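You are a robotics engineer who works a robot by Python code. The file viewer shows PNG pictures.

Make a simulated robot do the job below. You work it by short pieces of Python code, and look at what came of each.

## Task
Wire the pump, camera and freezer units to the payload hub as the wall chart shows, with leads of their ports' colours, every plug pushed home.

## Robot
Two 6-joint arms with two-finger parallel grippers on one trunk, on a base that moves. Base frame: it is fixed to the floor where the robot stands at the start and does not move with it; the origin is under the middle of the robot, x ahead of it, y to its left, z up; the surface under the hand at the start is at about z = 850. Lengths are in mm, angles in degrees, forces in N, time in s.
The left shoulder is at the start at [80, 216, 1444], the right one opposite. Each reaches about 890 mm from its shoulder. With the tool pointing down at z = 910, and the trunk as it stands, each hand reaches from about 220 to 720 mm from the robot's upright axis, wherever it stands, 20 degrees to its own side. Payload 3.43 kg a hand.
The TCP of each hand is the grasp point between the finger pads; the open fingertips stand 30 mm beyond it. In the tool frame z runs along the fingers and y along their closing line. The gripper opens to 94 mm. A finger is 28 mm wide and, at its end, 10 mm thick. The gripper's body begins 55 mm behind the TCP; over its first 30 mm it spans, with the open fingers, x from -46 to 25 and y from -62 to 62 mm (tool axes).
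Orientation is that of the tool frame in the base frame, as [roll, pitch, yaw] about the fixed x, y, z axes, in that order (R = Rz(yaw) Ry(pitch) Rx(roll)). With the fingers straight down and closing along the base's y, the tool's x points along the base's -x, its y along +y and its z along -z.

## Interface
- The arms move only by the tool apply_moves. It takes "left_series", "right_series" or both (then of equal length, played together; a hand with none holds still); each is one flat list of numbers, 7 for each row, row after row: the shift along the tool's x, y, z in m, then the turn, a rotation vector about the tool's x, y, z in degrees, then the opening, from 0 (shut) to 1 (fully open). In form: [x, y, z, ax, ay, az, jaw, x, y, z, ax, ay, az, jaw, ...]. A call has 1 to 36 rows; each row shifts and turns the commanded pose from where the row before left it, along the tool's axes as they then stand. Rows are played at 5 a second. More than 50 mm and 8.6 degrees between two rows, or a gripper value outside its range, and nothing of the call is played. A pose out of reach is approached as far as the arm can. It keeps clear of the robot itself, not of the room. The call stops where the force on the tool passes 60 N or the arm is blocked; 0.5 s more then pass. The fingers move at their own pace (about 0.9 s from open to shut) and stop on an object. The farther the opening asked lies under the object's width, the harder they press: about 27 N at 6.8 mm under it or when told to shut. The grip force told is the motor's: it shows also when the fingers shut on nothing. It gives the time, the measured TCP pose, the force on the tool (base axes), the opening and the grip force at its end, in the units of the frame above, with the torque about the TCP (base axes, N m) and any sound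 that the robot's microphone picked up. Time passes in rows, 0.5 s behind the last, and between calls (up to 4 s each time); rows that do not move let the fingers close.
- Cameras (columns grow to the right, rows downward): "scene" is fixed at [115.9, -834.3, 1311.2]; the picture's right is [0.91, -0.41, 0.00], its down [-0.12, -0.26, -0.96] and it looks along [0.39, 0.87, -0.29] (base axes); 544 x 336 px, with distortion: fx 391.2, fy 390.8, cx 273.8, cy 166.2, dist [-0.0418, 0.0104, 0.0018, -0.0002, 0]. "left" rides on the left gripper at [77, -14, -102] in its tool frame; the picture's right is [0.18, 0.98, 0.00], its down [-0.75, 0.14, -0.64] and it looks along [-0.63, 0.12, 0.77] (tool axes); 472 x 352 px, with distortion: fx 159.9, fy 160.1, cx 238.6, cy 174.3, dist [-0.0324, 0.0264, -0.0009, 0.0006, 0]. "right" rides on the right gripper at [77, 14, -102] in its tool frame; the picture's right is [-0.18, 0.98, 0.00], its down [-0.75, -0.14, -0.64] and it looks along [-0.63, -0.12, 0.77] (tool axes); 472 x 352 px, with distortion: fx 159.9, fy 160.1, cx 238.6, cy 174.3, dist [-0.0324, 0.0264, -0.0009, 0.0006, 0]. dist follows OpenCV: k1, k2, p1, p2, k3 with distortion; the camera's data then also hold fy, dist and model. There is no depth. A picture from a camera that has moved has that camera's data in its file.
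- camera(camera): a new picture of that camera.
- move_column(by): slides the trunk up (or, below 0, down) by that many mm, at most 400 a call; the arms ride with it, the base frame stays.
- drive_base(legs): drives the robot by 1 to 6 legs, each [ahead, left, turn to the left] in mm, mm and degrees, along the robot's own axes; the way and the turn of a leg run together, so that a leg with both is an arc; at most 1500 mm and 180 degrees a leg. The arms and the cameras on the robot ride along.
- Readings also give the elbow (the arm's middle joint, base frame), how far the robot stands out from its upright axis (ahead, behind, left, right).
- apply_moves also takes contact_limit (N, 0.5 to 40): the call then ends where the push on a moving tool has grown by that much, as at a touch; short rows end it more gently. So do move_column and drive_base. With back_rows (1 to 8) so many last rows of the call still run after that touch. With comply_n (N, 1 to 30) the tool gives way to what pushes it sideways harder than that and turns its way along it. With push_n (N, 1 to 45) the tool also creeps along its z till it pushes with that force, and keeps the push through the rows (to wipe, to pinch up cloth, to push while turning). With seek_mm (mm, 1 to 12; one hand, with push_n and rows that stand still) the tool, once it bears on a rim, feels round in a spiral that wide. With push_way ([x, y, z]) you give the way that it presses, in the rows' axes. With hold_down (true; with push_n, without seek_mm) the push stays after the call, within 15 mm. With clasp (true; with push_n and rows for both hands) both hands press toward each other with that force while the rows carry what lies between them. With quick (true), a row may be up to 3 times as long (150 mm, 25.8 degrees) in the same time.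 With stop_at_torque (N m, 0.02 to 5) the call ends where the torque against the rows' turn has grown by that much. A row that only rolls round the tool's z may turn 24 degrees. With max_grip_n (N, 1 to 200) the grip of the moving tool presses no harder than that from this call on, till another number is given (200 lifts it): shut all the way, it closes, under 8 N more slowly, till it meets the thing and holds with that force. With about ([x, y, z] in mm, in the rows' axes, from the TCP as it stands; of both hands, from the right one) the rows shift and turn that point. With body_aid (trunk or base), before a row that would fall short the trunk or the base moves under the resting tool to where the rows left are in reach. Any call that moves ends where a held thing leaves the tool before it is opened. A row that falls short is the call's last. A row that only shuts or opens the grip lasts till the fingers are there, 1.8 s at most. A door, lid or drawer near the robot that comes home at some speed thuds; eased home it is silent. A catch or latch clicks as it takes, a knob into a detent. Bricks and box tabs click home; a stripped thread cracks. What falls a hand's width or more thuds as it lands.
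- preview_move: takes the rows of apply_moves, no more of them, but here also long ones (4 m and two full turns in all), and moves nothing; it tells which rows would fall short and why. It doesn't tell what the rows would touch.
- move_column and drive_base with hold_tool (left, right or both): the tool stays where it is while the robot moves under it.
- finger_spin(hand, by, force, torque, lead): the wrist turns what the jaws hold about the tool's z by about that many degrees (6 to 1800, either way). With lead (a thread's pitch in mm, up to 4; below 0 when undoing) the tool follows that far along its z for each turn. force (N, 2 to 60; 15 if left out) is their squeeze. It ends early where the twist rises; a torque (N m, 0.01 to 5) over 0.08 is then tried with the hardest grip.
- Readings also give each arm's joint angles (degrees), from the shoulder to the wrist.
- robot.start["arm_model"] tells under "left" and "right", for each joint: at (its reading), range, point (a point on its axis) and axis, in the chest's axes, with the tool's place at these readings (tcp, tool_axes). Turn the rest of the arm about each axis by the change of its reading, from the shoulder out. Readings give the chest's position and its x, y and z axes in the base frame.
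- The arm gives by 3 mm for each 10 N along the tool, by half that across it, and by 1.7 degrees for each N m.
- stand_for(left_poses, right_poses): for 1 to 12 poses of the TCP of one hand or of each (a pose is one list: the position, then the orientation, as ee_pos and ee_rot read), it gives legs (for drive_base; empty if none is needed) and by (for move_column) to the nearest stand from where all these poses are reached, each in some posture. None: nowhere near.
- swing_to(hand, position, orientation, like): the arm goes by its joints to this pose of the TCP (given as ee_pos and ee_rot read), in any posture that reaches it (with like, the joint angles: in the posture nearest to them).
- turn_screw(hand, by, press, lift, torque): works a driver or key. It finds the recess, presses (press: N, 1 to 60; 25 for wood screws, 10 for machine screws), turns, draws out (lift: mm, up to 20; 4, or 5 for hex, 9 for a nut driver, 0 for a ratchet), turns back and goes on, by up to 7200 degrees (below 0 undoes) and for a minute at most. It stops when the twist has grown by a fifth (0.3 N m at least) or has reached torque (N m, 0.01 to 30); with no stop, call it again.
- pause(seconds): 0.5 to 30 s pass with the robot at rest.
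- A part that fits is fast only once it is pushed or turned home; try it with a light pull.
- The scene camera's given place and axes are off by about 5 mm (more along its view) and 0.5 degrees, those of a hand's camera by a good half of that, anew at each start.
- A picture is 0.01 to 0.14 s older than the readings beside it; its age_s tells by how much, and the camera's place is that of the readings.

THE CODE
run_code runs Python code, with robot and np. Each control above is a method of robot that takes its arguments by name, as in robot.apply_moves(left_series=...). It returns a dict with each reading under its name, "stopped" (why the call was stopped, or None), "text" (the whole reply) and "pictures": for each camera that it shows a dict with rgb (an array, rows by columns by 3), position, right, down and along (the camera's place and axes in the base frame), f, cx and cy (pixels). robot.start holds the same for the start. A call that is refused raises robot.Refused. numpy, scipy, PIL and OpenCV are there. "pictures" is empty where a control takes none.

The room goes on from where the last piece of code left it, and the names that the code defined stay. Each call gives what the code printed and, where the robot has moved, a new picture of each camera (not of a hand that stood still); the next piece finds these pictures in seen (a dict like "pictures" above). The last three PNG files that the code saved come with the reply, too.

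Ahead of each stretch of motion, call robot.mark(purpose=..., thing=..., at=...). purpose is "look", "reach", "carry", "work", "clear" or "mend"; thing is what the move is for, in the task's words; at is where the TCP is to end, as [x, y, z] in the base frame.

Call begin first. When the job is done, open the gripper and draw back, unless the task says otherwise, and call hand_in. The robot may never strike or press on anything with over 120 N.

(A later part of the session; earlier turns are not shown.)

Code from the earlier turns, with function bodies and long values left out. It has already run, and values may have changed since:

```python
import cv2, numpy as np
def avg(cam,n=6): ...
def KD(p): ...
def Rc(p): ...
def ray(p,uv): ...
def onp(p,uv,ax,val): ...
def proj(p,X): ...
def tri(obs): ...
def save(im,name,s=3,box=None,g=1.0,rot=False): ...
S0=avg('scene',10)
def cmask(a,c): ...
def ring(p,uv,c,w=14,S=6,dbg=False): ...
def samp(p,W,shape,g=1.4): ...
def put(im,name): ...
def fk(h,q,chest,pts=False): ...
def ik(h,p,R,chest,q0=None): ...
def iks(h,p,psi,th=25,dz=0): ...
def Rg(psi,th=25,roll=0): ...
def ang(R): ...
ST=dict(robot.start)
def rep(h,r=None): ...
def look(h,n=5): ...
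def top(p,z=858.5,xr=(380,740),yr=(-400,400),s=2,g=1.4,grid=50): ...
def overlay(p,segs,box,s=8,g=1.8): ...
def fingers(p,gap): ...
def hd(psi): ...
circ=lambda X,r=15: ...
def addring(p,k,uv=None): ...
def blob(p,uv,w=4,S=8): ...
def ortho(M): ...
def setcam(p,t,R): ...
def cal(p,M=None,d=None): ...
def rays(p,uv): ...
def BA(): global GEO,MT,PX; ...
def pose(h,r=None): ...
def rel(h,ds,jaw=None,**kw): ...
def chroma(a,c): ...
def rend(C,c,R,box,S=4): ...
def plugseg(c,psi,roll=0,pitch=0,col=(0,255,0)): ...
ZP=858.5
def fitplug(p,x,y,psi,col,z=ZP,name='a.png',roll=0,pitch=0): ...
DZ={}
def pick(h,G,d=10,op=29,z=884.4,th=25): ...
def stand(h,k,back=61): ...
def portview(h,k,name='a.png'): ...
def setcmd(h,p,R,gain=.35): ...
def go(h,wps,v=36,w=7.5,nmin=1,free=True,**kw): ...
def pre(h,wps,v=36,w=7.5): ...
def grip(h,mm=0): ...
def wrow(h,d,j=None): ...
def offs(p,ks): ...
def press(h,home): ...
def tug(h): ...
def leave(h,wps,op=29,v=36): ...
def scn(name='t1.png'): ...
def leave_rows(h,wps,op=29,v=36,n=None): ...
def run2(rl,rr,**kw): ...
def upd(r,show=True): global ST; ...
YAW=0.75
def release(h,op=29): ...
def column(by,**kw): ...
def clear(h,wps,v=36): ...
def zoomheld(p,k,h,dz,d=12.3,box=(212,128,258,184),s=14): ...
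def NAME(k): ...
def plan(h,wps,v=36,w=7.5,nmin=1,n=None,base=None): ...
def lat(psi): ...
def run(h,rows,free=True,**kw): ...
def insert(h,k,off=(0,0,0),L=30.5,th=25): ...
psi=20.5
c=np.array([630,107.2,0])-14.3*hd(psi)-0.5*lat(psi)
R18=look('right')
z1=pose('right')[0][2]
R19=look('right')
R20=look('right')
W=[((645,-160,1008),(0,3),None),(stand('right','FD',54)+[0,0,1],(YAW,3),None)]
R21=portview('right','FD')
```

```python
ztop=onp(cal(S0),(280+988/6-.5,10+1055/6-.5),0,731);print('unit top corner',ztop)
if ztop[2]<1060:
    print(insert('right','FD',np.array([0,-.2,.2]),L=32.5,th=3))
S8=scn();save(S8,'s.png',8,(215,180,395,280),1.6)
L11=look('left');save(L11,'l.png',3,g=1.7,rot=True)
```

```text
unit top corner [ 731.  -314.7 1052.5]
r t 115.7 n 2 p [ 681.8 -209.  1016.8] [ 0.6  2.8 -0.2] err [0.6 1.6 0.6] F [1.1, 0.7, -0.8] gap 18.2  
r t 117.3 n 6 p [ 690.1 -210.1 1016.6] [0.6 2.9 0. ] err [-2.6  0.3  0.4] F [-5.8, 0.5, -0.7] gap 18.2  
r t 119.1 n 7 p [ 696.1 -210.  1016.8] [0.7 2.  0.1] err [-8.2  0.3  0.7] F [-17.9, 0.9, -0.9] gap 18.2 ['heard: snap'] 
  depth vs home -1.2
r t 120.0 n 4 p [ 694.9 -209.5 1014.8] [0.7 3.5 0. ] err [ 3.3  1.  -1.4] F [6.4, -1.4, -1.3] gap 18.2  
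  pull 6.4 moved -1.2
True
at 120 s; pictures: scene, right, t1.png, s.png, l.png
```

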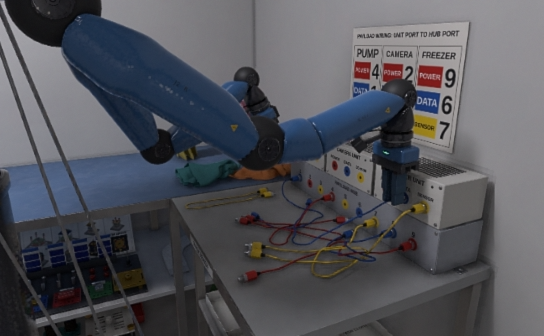

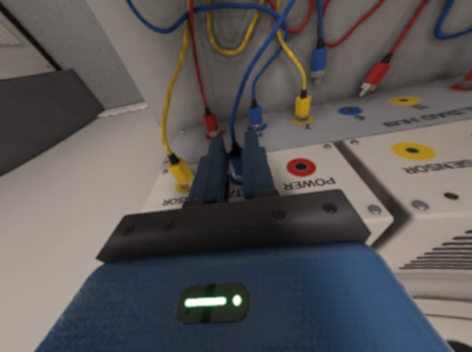

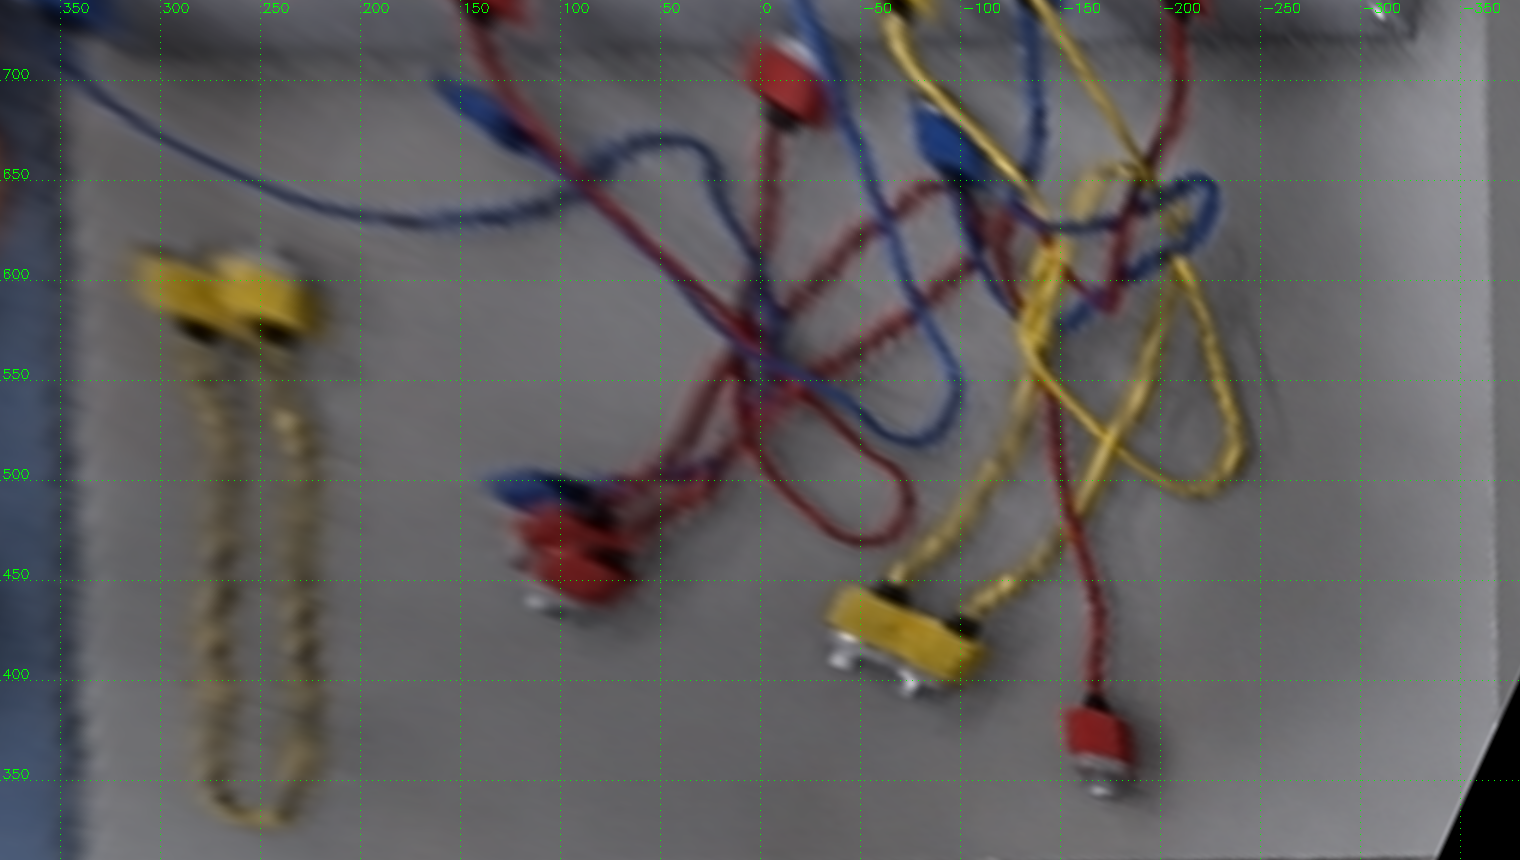

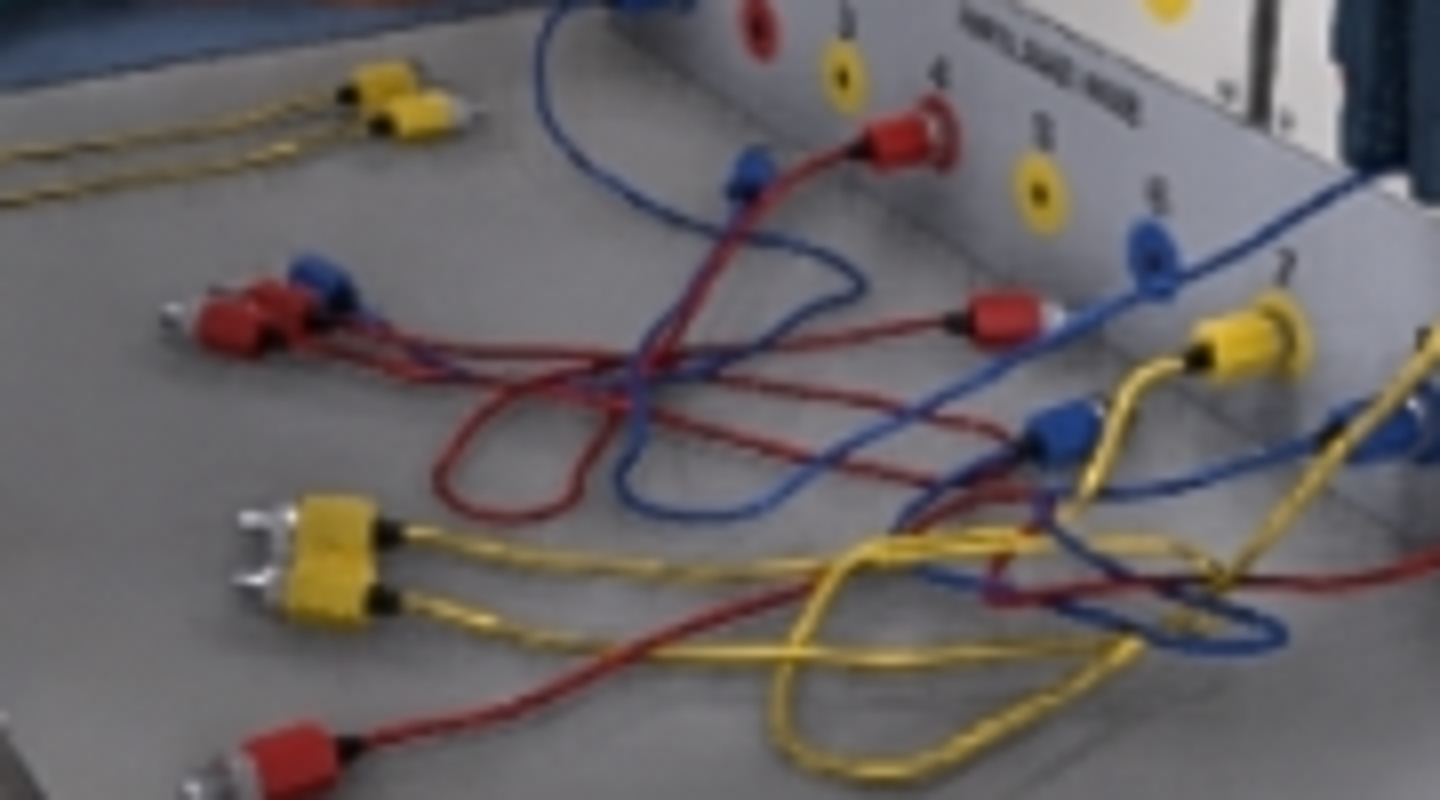

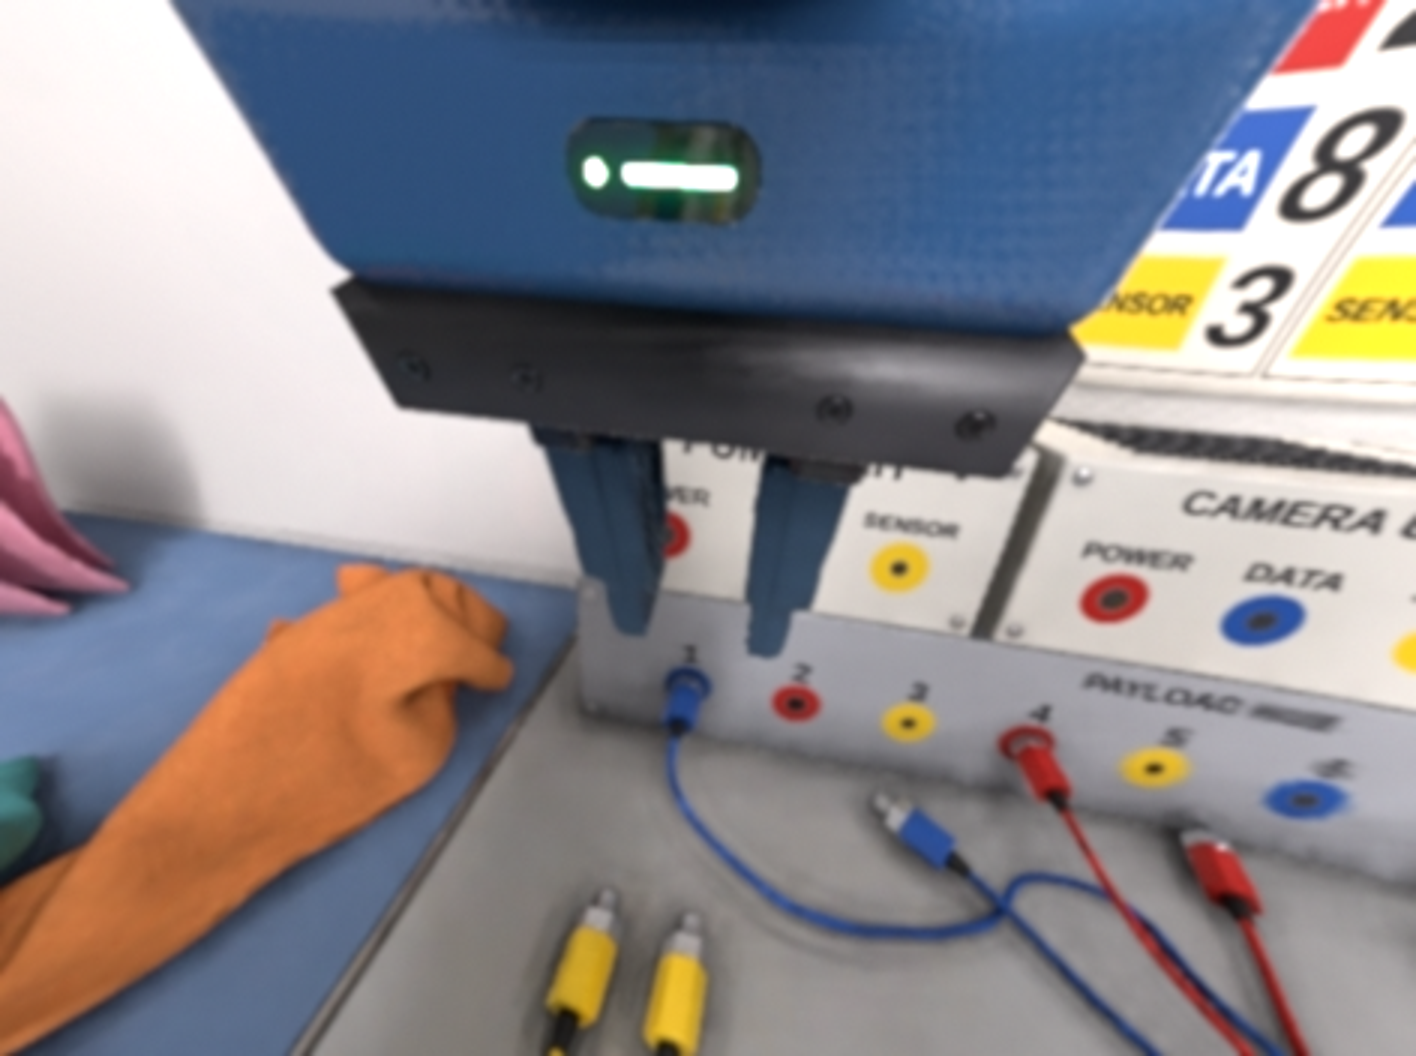

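```python
robot.mark(purpose='clear',thing='blue plug in freezer data port',at=[696,-210,1085])
release('right',30);column(68,hold_tool='left')
G=fitplug(L11,678,125,45,'b',name=None)
c=np.r_[G[:2],0]-14*hd(G[2])
robot.mark(purpose='reach',thing='blue lead of freezer data, second plug',at=[float(c[0]),float(c[1]),884])
W=[(c+[0,0,932],(G[2],25),29)]
if clear('left',W): go('left',W)
L12=look('left');save(L12,'l.png',3,g=1.7,rot=True)
G=fitplug(L12,*G,'b')
```

```text
r t 120.9 n 2 p [ 695.3 -210.8 1016.5] [0.6 3.1 0.2] err [ 0.4 -0.3  0.3] F [0.3, -0.7, -0.1] gap 30.1  
left [ 615.9  255.1 1038.5] [ 615.6  255.2 1038.7]
right [ 696.7 -211.1 1083.6] [ 695.9 -210.8 1083.9]
[1.2, -0.2, 1439.2] None
plug [677.4 131.7  49.2] 0.0469
clear face 4 table 113 rows 8
plug [677.8 130.7  48.9] 0.0487
at 123 s; pictures: scene, right, l.png, a.png
```

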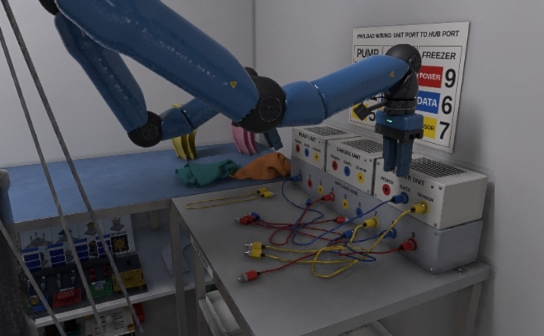

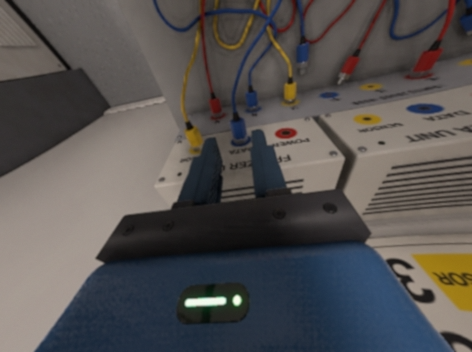

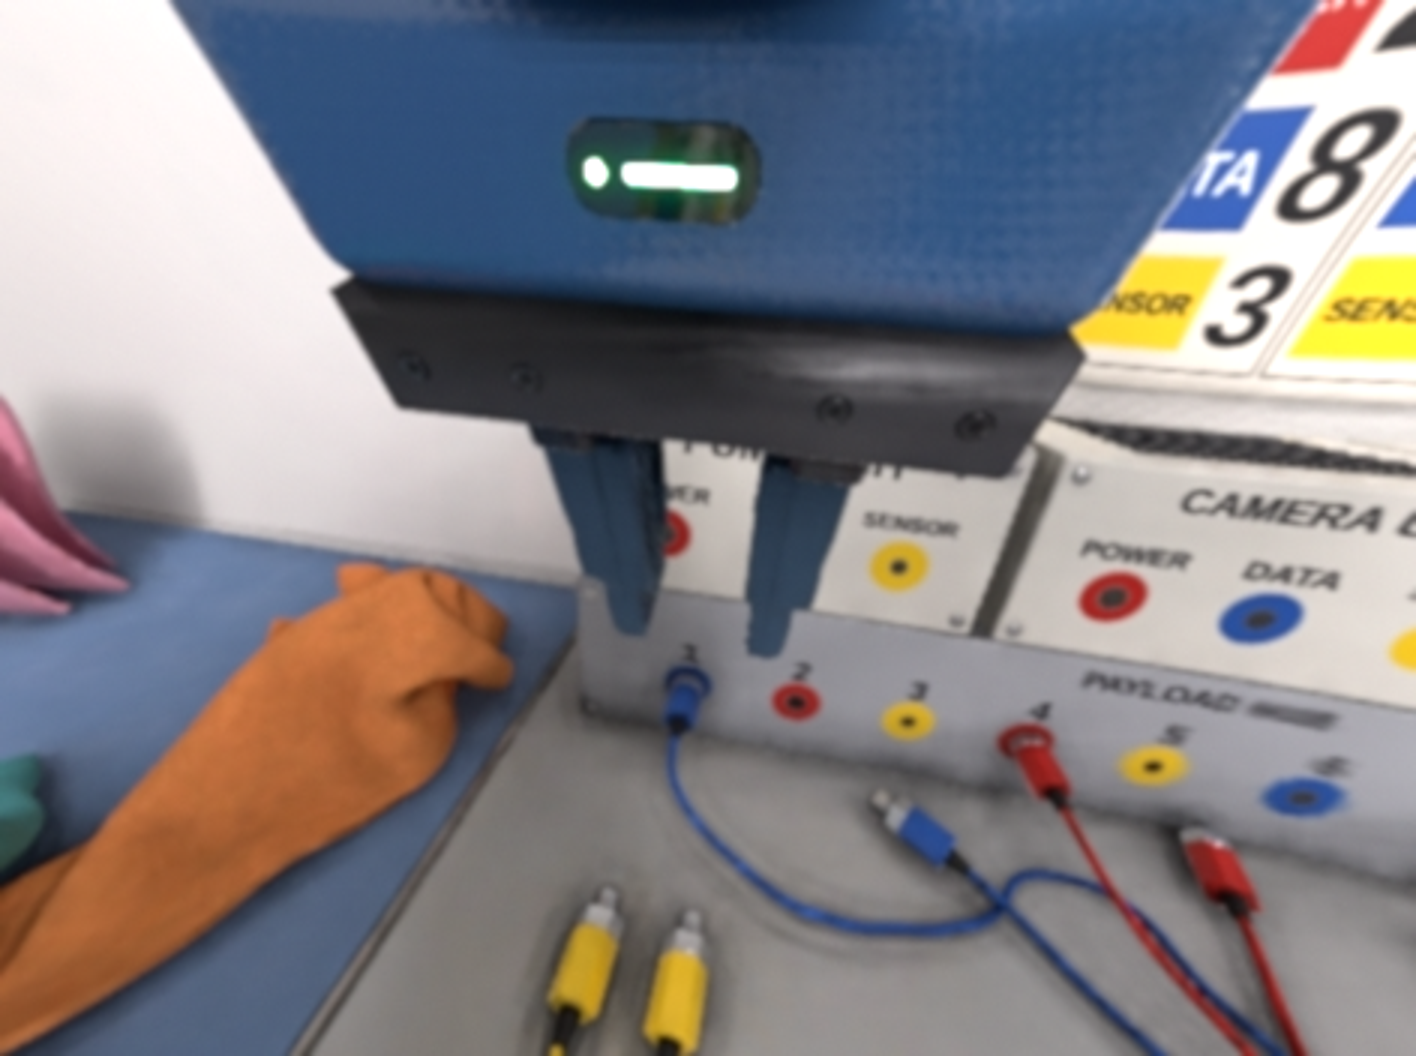

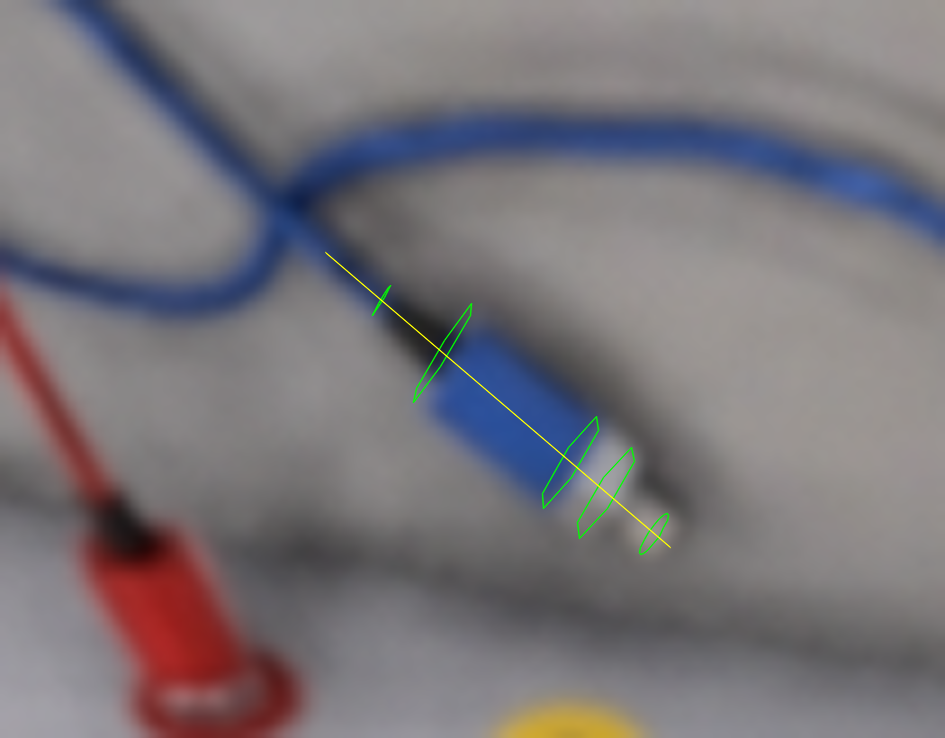

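```python
c=np.r_[G[:2],0]-14*hd(41)
W=[(c+[0,0,932],(41,29),31)]
if clear('left',W):
    go('left',W)
    L13=look('left');save(L13,'l.png',3,g=1.7,rot=True)
    G=fitplug(L13,*G,'b')
```

```text
clear face 13 table 104 rows 7
l t 125.2 n 7 p [666.4 121.8 932.2] [41.1 29.  -0.2] err [-0.8  0.3  0.2] F [0.3, 0.6, 0.2] gap 31.0  
plug [677.6 128.6  49.4] 0.0823
at 125 s; pictures: scene, left, l.png, a.png
```

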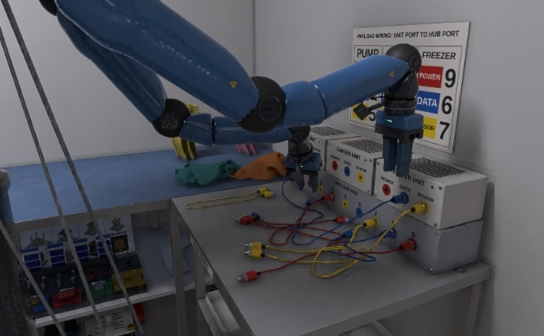

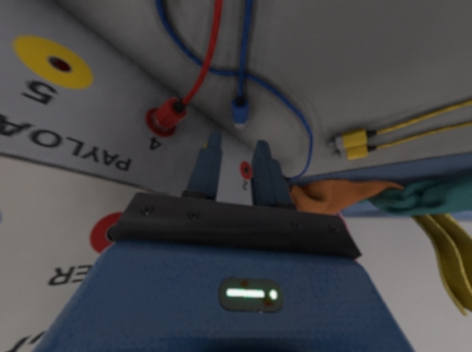

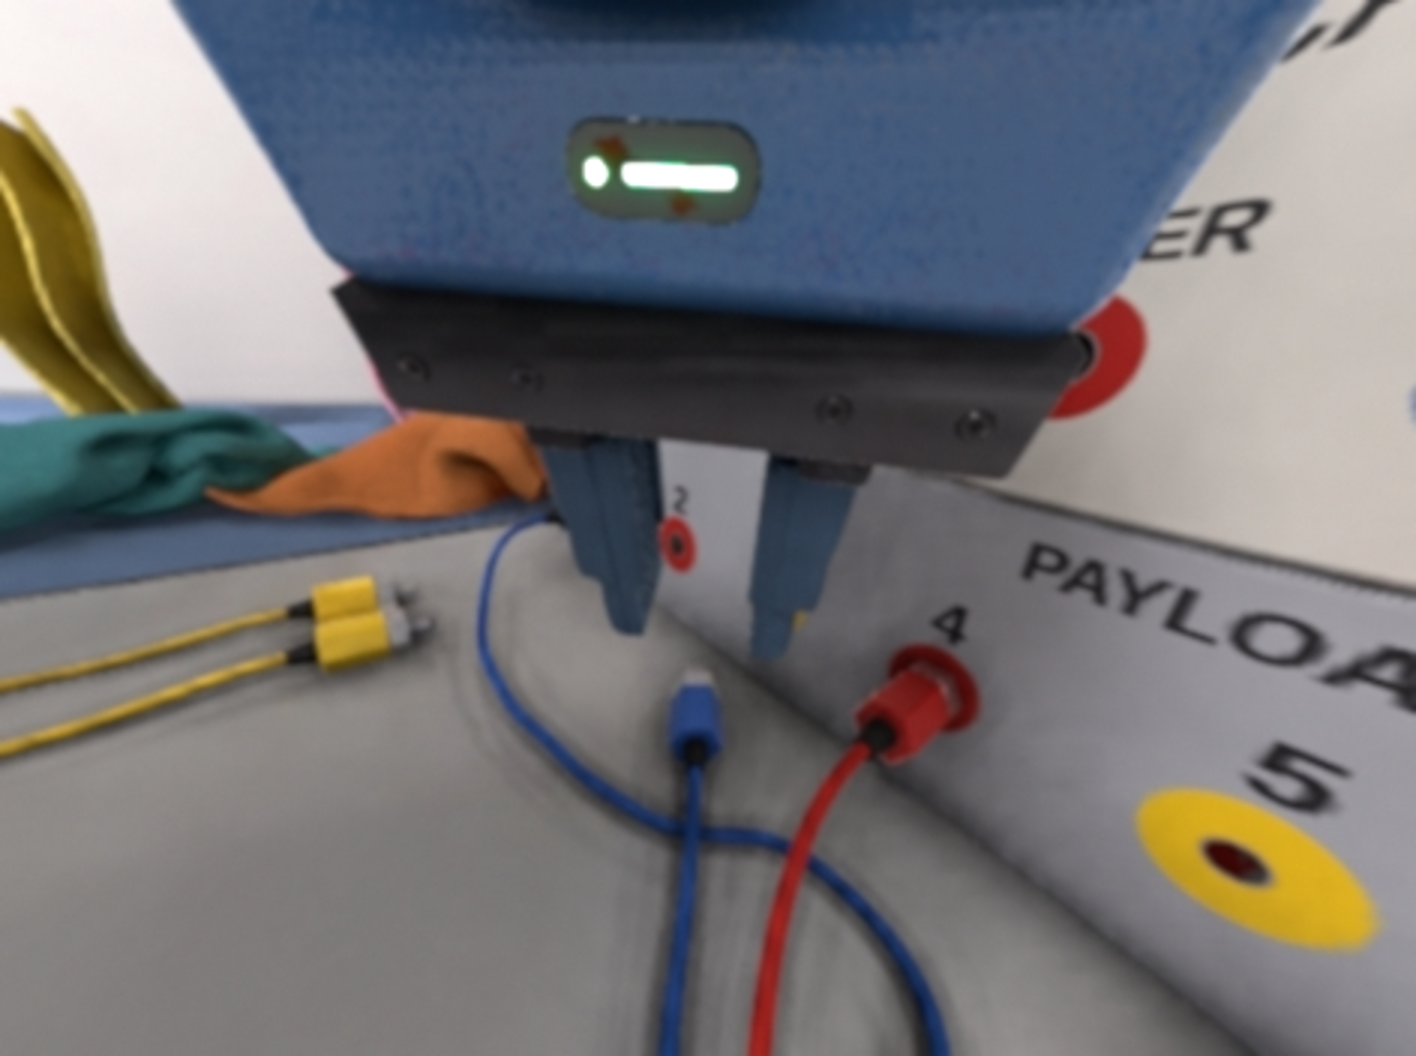

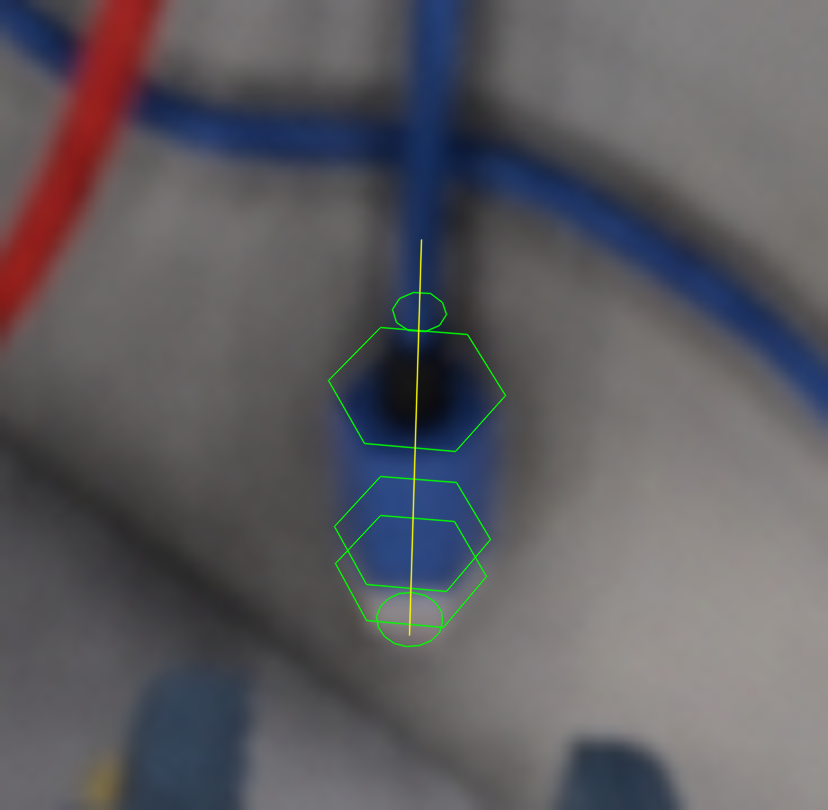

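```python
ok=pick('left',(G[0],G[1],43),d=11,op=31,th=29)
if ok:
    robot.mark(purpose='carry',thing='blue lead, plug for hub port 6',at=list(stand('left',6,31)))
    W=[((660,112,915),(38,29),None),((628,50,932),(20,29),None),((622,-35,928),(4,29),None),(stand('left',6,62)+[0,0,1],(YAW,29),None)]
    pre('left',W)
    if clear('left',W):
        r=go('left',W,v=30)
        L14=portview('left',6);print(offs(L14,[5]));save(L14,'l.png',3,g=1.7,rot=True)
```

```text
l t 126.5 n 4 p [670.6 123.2 885.2] [43. 29. -0.] err [1.  2.1 0.8] F [-0.4, -0.6, 0.8] gap 31.0  
l t 127.2 n 1 p [671.1 123.  886. ] [43.1 29.  -0. ] err [1.2 1.2 1.4] F [-0.2, 0.0, -0.3] gap 18.4  
  dz 27.1
9 every row is in reach
clear face 12 table 67 rows 9
l t 129.5 n 9 p [664.9 -55.8 918.8] [ 0.6 28.8  0.2] err [-0.8 -0.2 -0.6] F [0.5, -0.1, 0.2] gap 18.2  
  ring 5 [2.67, -0.71] 13.4
[ 0.   2.7 -0.7]
at 129 s; pictures: scene, left, a.png, l.png
```

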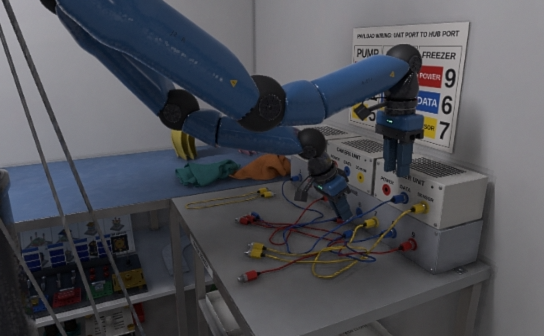

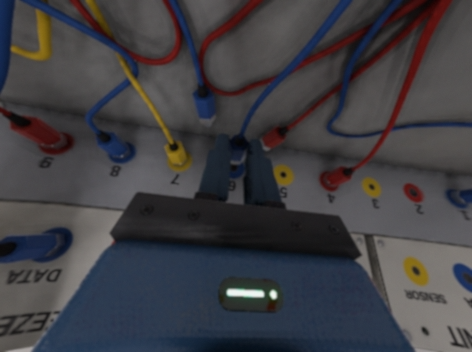

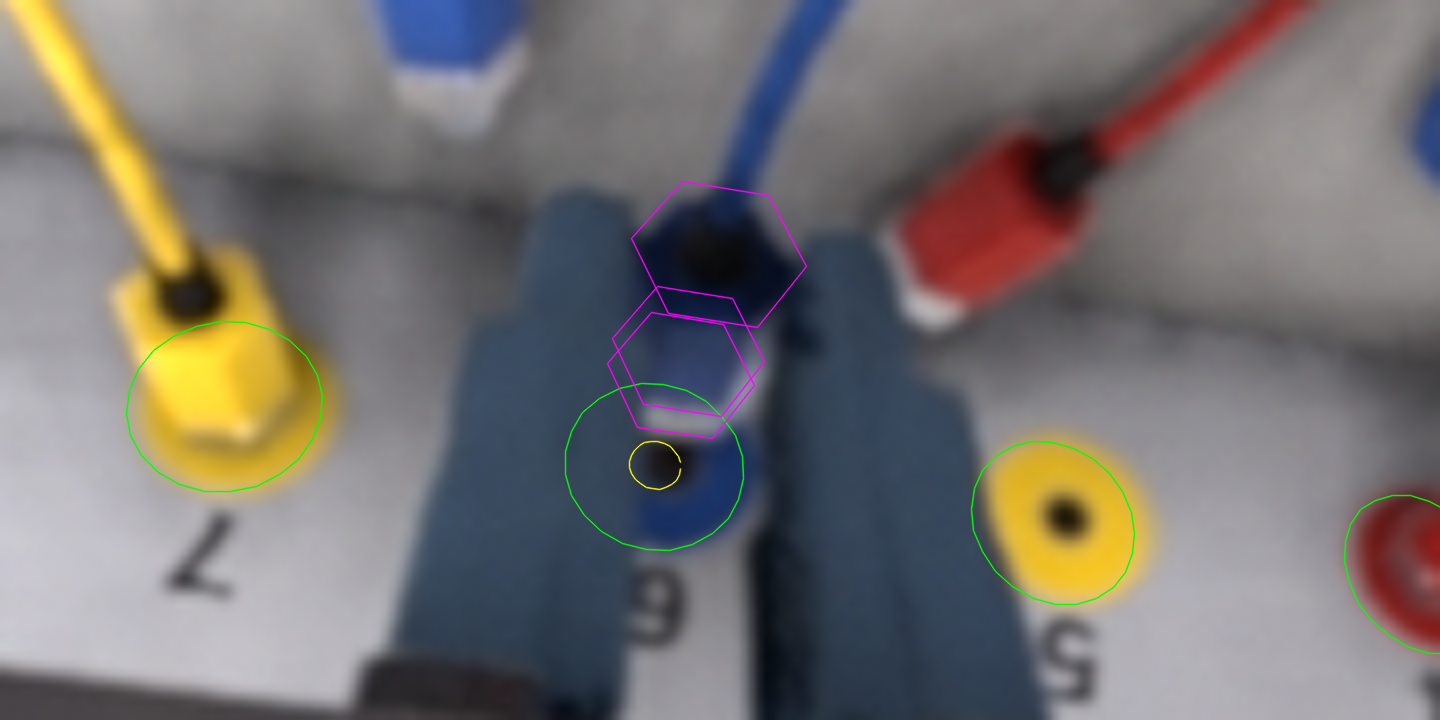

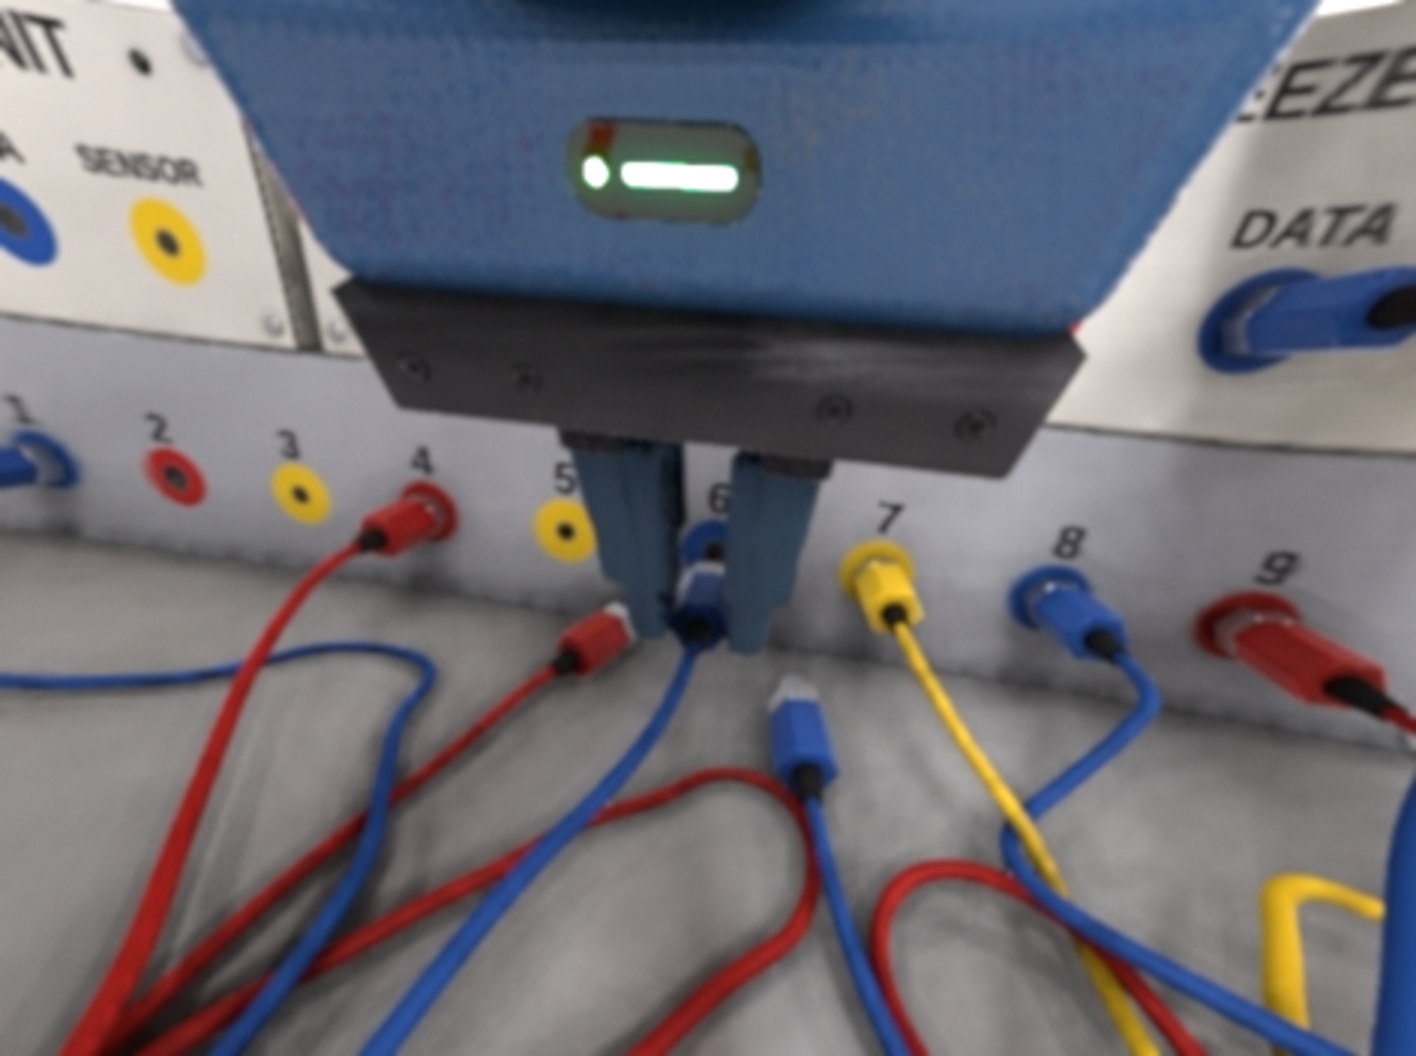

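```python
print(offs(L14,[3,2]))
print(insert('left',6,np.array([0,2.0,-.6]),L=31,th=29))
L15=look('left');save(L15,'l.png',3,g=1.7,rot=True)
G=fitplug(L14,698,-10,-15,'r');print(fitplug(L15,698,-10,-15,'r',name=None),fitplug(L14,663,-95,10,'b',name=None))
```

```text
ring 3 [2.58, -0.78] 13.9
  ring 2 [3.37, -0.89] 14.3
[ 0.   3.  -0.8]
l t 130.4 n 3 p [680.7 -52.5 920.8] [ 0.6 28.9  0.2] err [0.1 0.9 2.1] F [0.4, 0.7, -0.4] gap 18.2  
l t 131.9 n 6 p [688.1 -54.8 918.8] [ 1. 29. -0.] err [-4.  -1.6  0. ] F [-5.5, -1.0, 1.7] gap 18.2  
l t 133.6 n 7 p [693.4 -54.6 917.2] [ 0.9 28.3  0.2] err [-10.3  -1.5  -1.5] F [-19.3, 0.0, 6.3] gap 18.2 ['heard: snap'] 
  depth vs home -3.3
l t 134.8 n 4 p [693.8 -54.3 917.8] [ 0.9 29.8 -0.2] err [ 4.9 -1.1 -0.9] F [9.5, -0.5, -1.8] gap 18.2  
  pull 9.5 moved 0.4
True
plug [694.7 -11.5 -19.5] 0.0341
plug [696.  -12.9 -19.9] 0.0305
plug [663.7 -91.9   8.2] 0.0416
[696.  -12.9 -19.9] [663.7 -91.9   8.2]
at 135 s; pictures: scene, left, l.png, a.png
```

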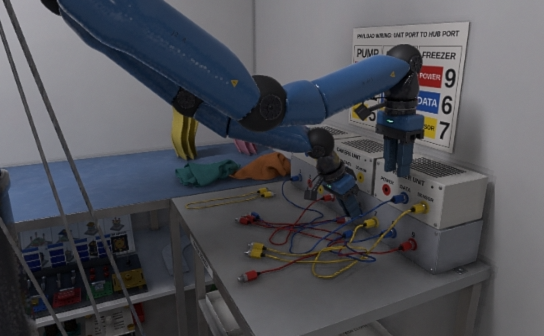

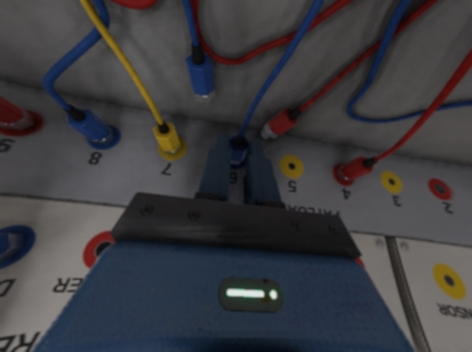

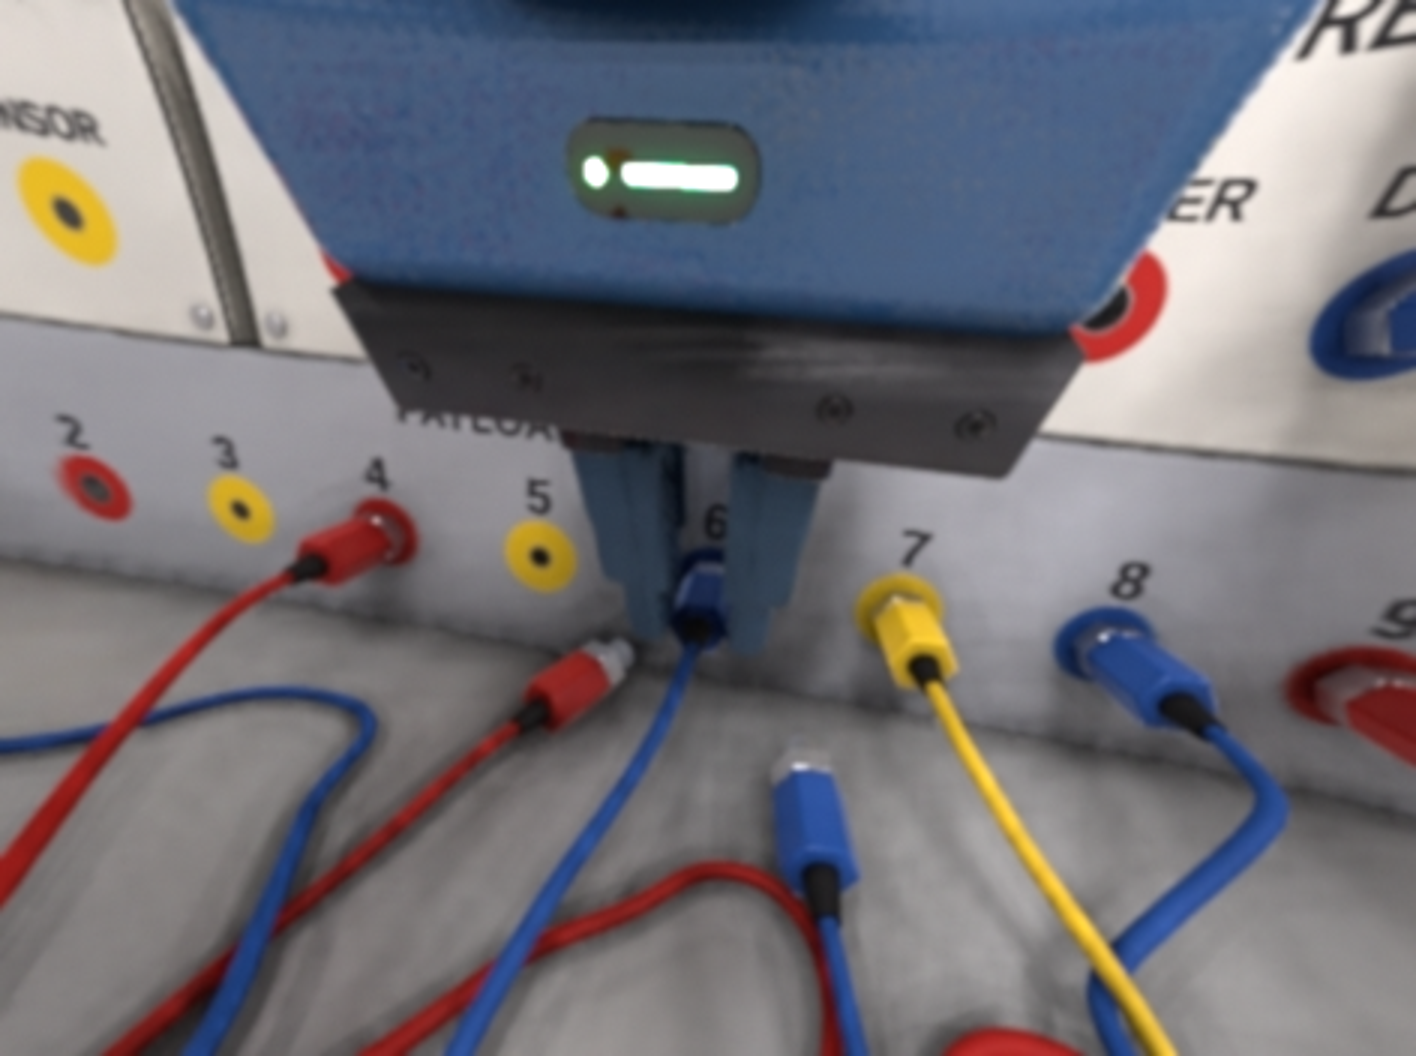

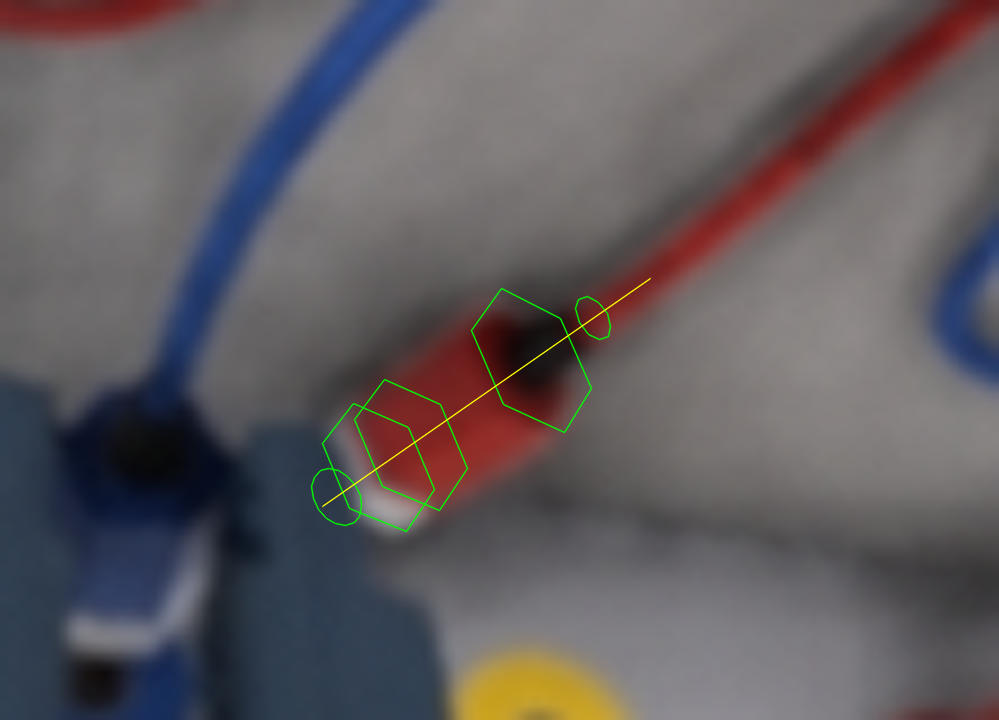

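```python
S9=scn()
print(fitplug(S9,452,90,115,'r',name=None),fitplug(S9,492,100,85,'b',name=None))
W=[((680,-52,950),(2,28),None),((570,15,962),(50,25),None),((462,72,930),(110,25),28)]
pre('left',W);clear('left',W)
```

```text
plug [460.1  88.7 129.3] 0.0936
plug [503.1 115.4 126.1] 0.2418
[460.1  88.7 129.3] [503.1 115.4 126.1]
19 left hand would fall short: row 19 (row 19: joint 5 at its end (1 is at the shoulder); short by 5.0 mm and 2.0 degrees; the last pose is in reach with the trunk moved by 50.0 mm; with body_aid the robot looks for a place from which the rows are in reach)
clear face 27 table 102 rows 19
at 135 s; pictures: scene, t1.png
```

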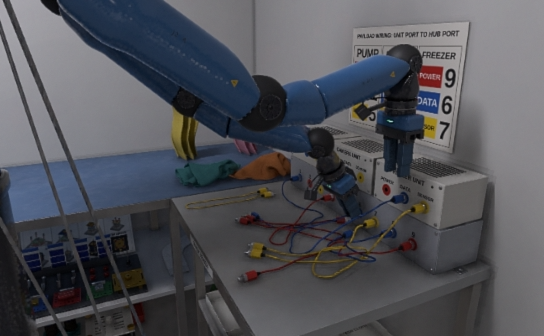

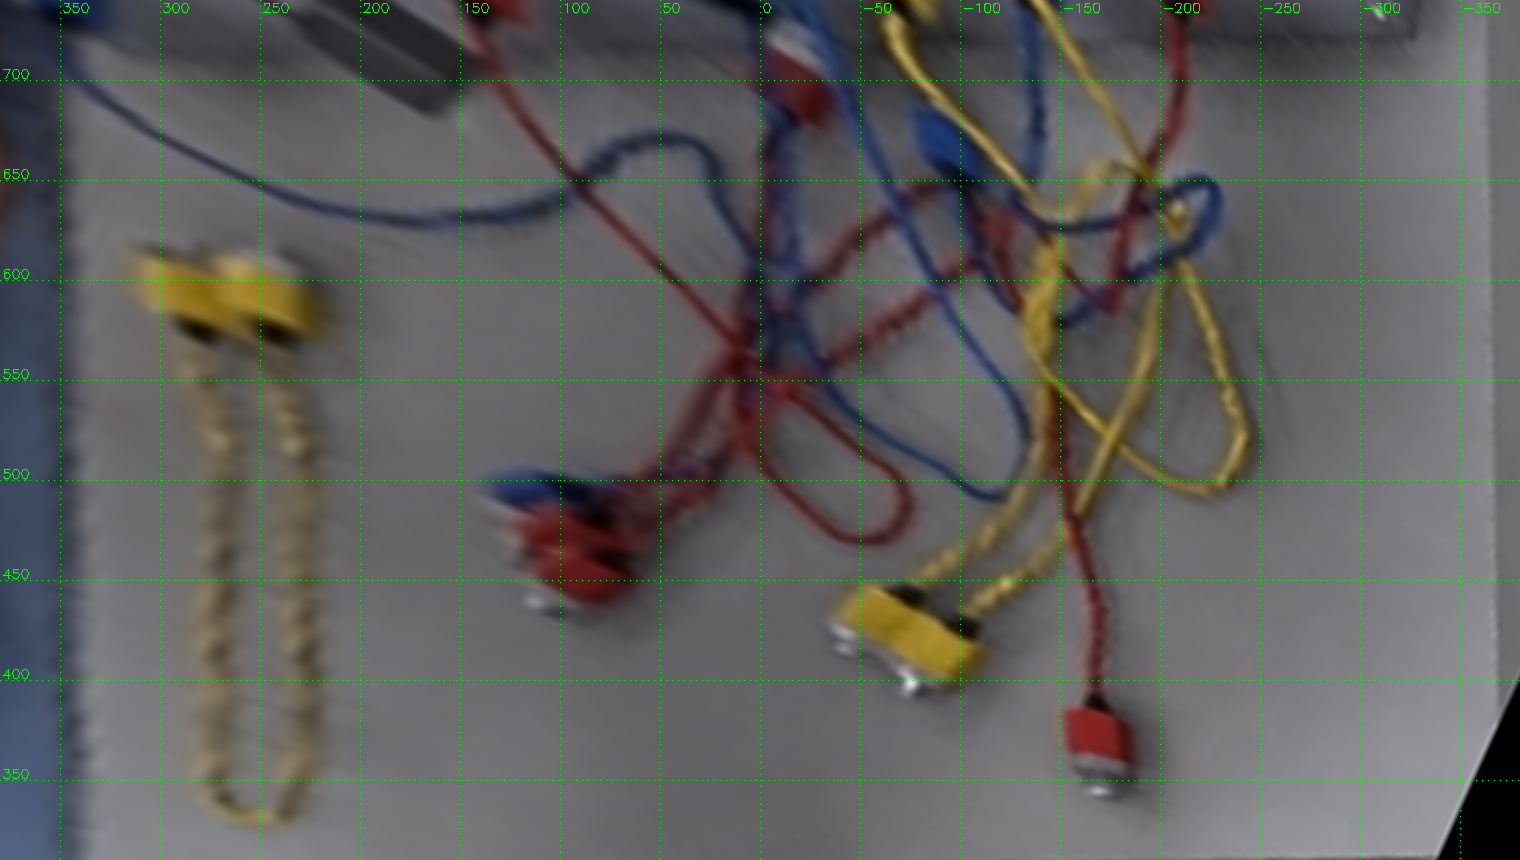

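```python
W=[((680,-52,950),(2,28),None),((570,15,955),(50,25),None),((466,72,917),(112,23),28)]
pre('left',W);clear('left',W)
robot.mark(purpose='reach',thing='red lead for hub port 2, first plug',at=[460,80,884])
r=leave('left',W)
L16=look('left',8);save(L16,'l.png',3,g=1.7,rot=True);print(ST['left_joint angles'])
put(top(cal(L16),xr=(400,560),yr=(-20,180),s=7,g=1.8,grid=10),'t2.png')
```

```text
19 every row is in reach
clear face 27 table 102 rows 19
l t 139.7 n 21 p [464.8  71.2 915.7] [112.   23.   -0.2] err [-1.2 -0.8 -1.3] F [-0.3, 0.5, -0.6] gap 28.3  
[-27.8, 18.3, 0.0, 77.5, -16.0, -112.8, 135.8]
at 140 s; pictures: scene, left, l.png, t2.png
```

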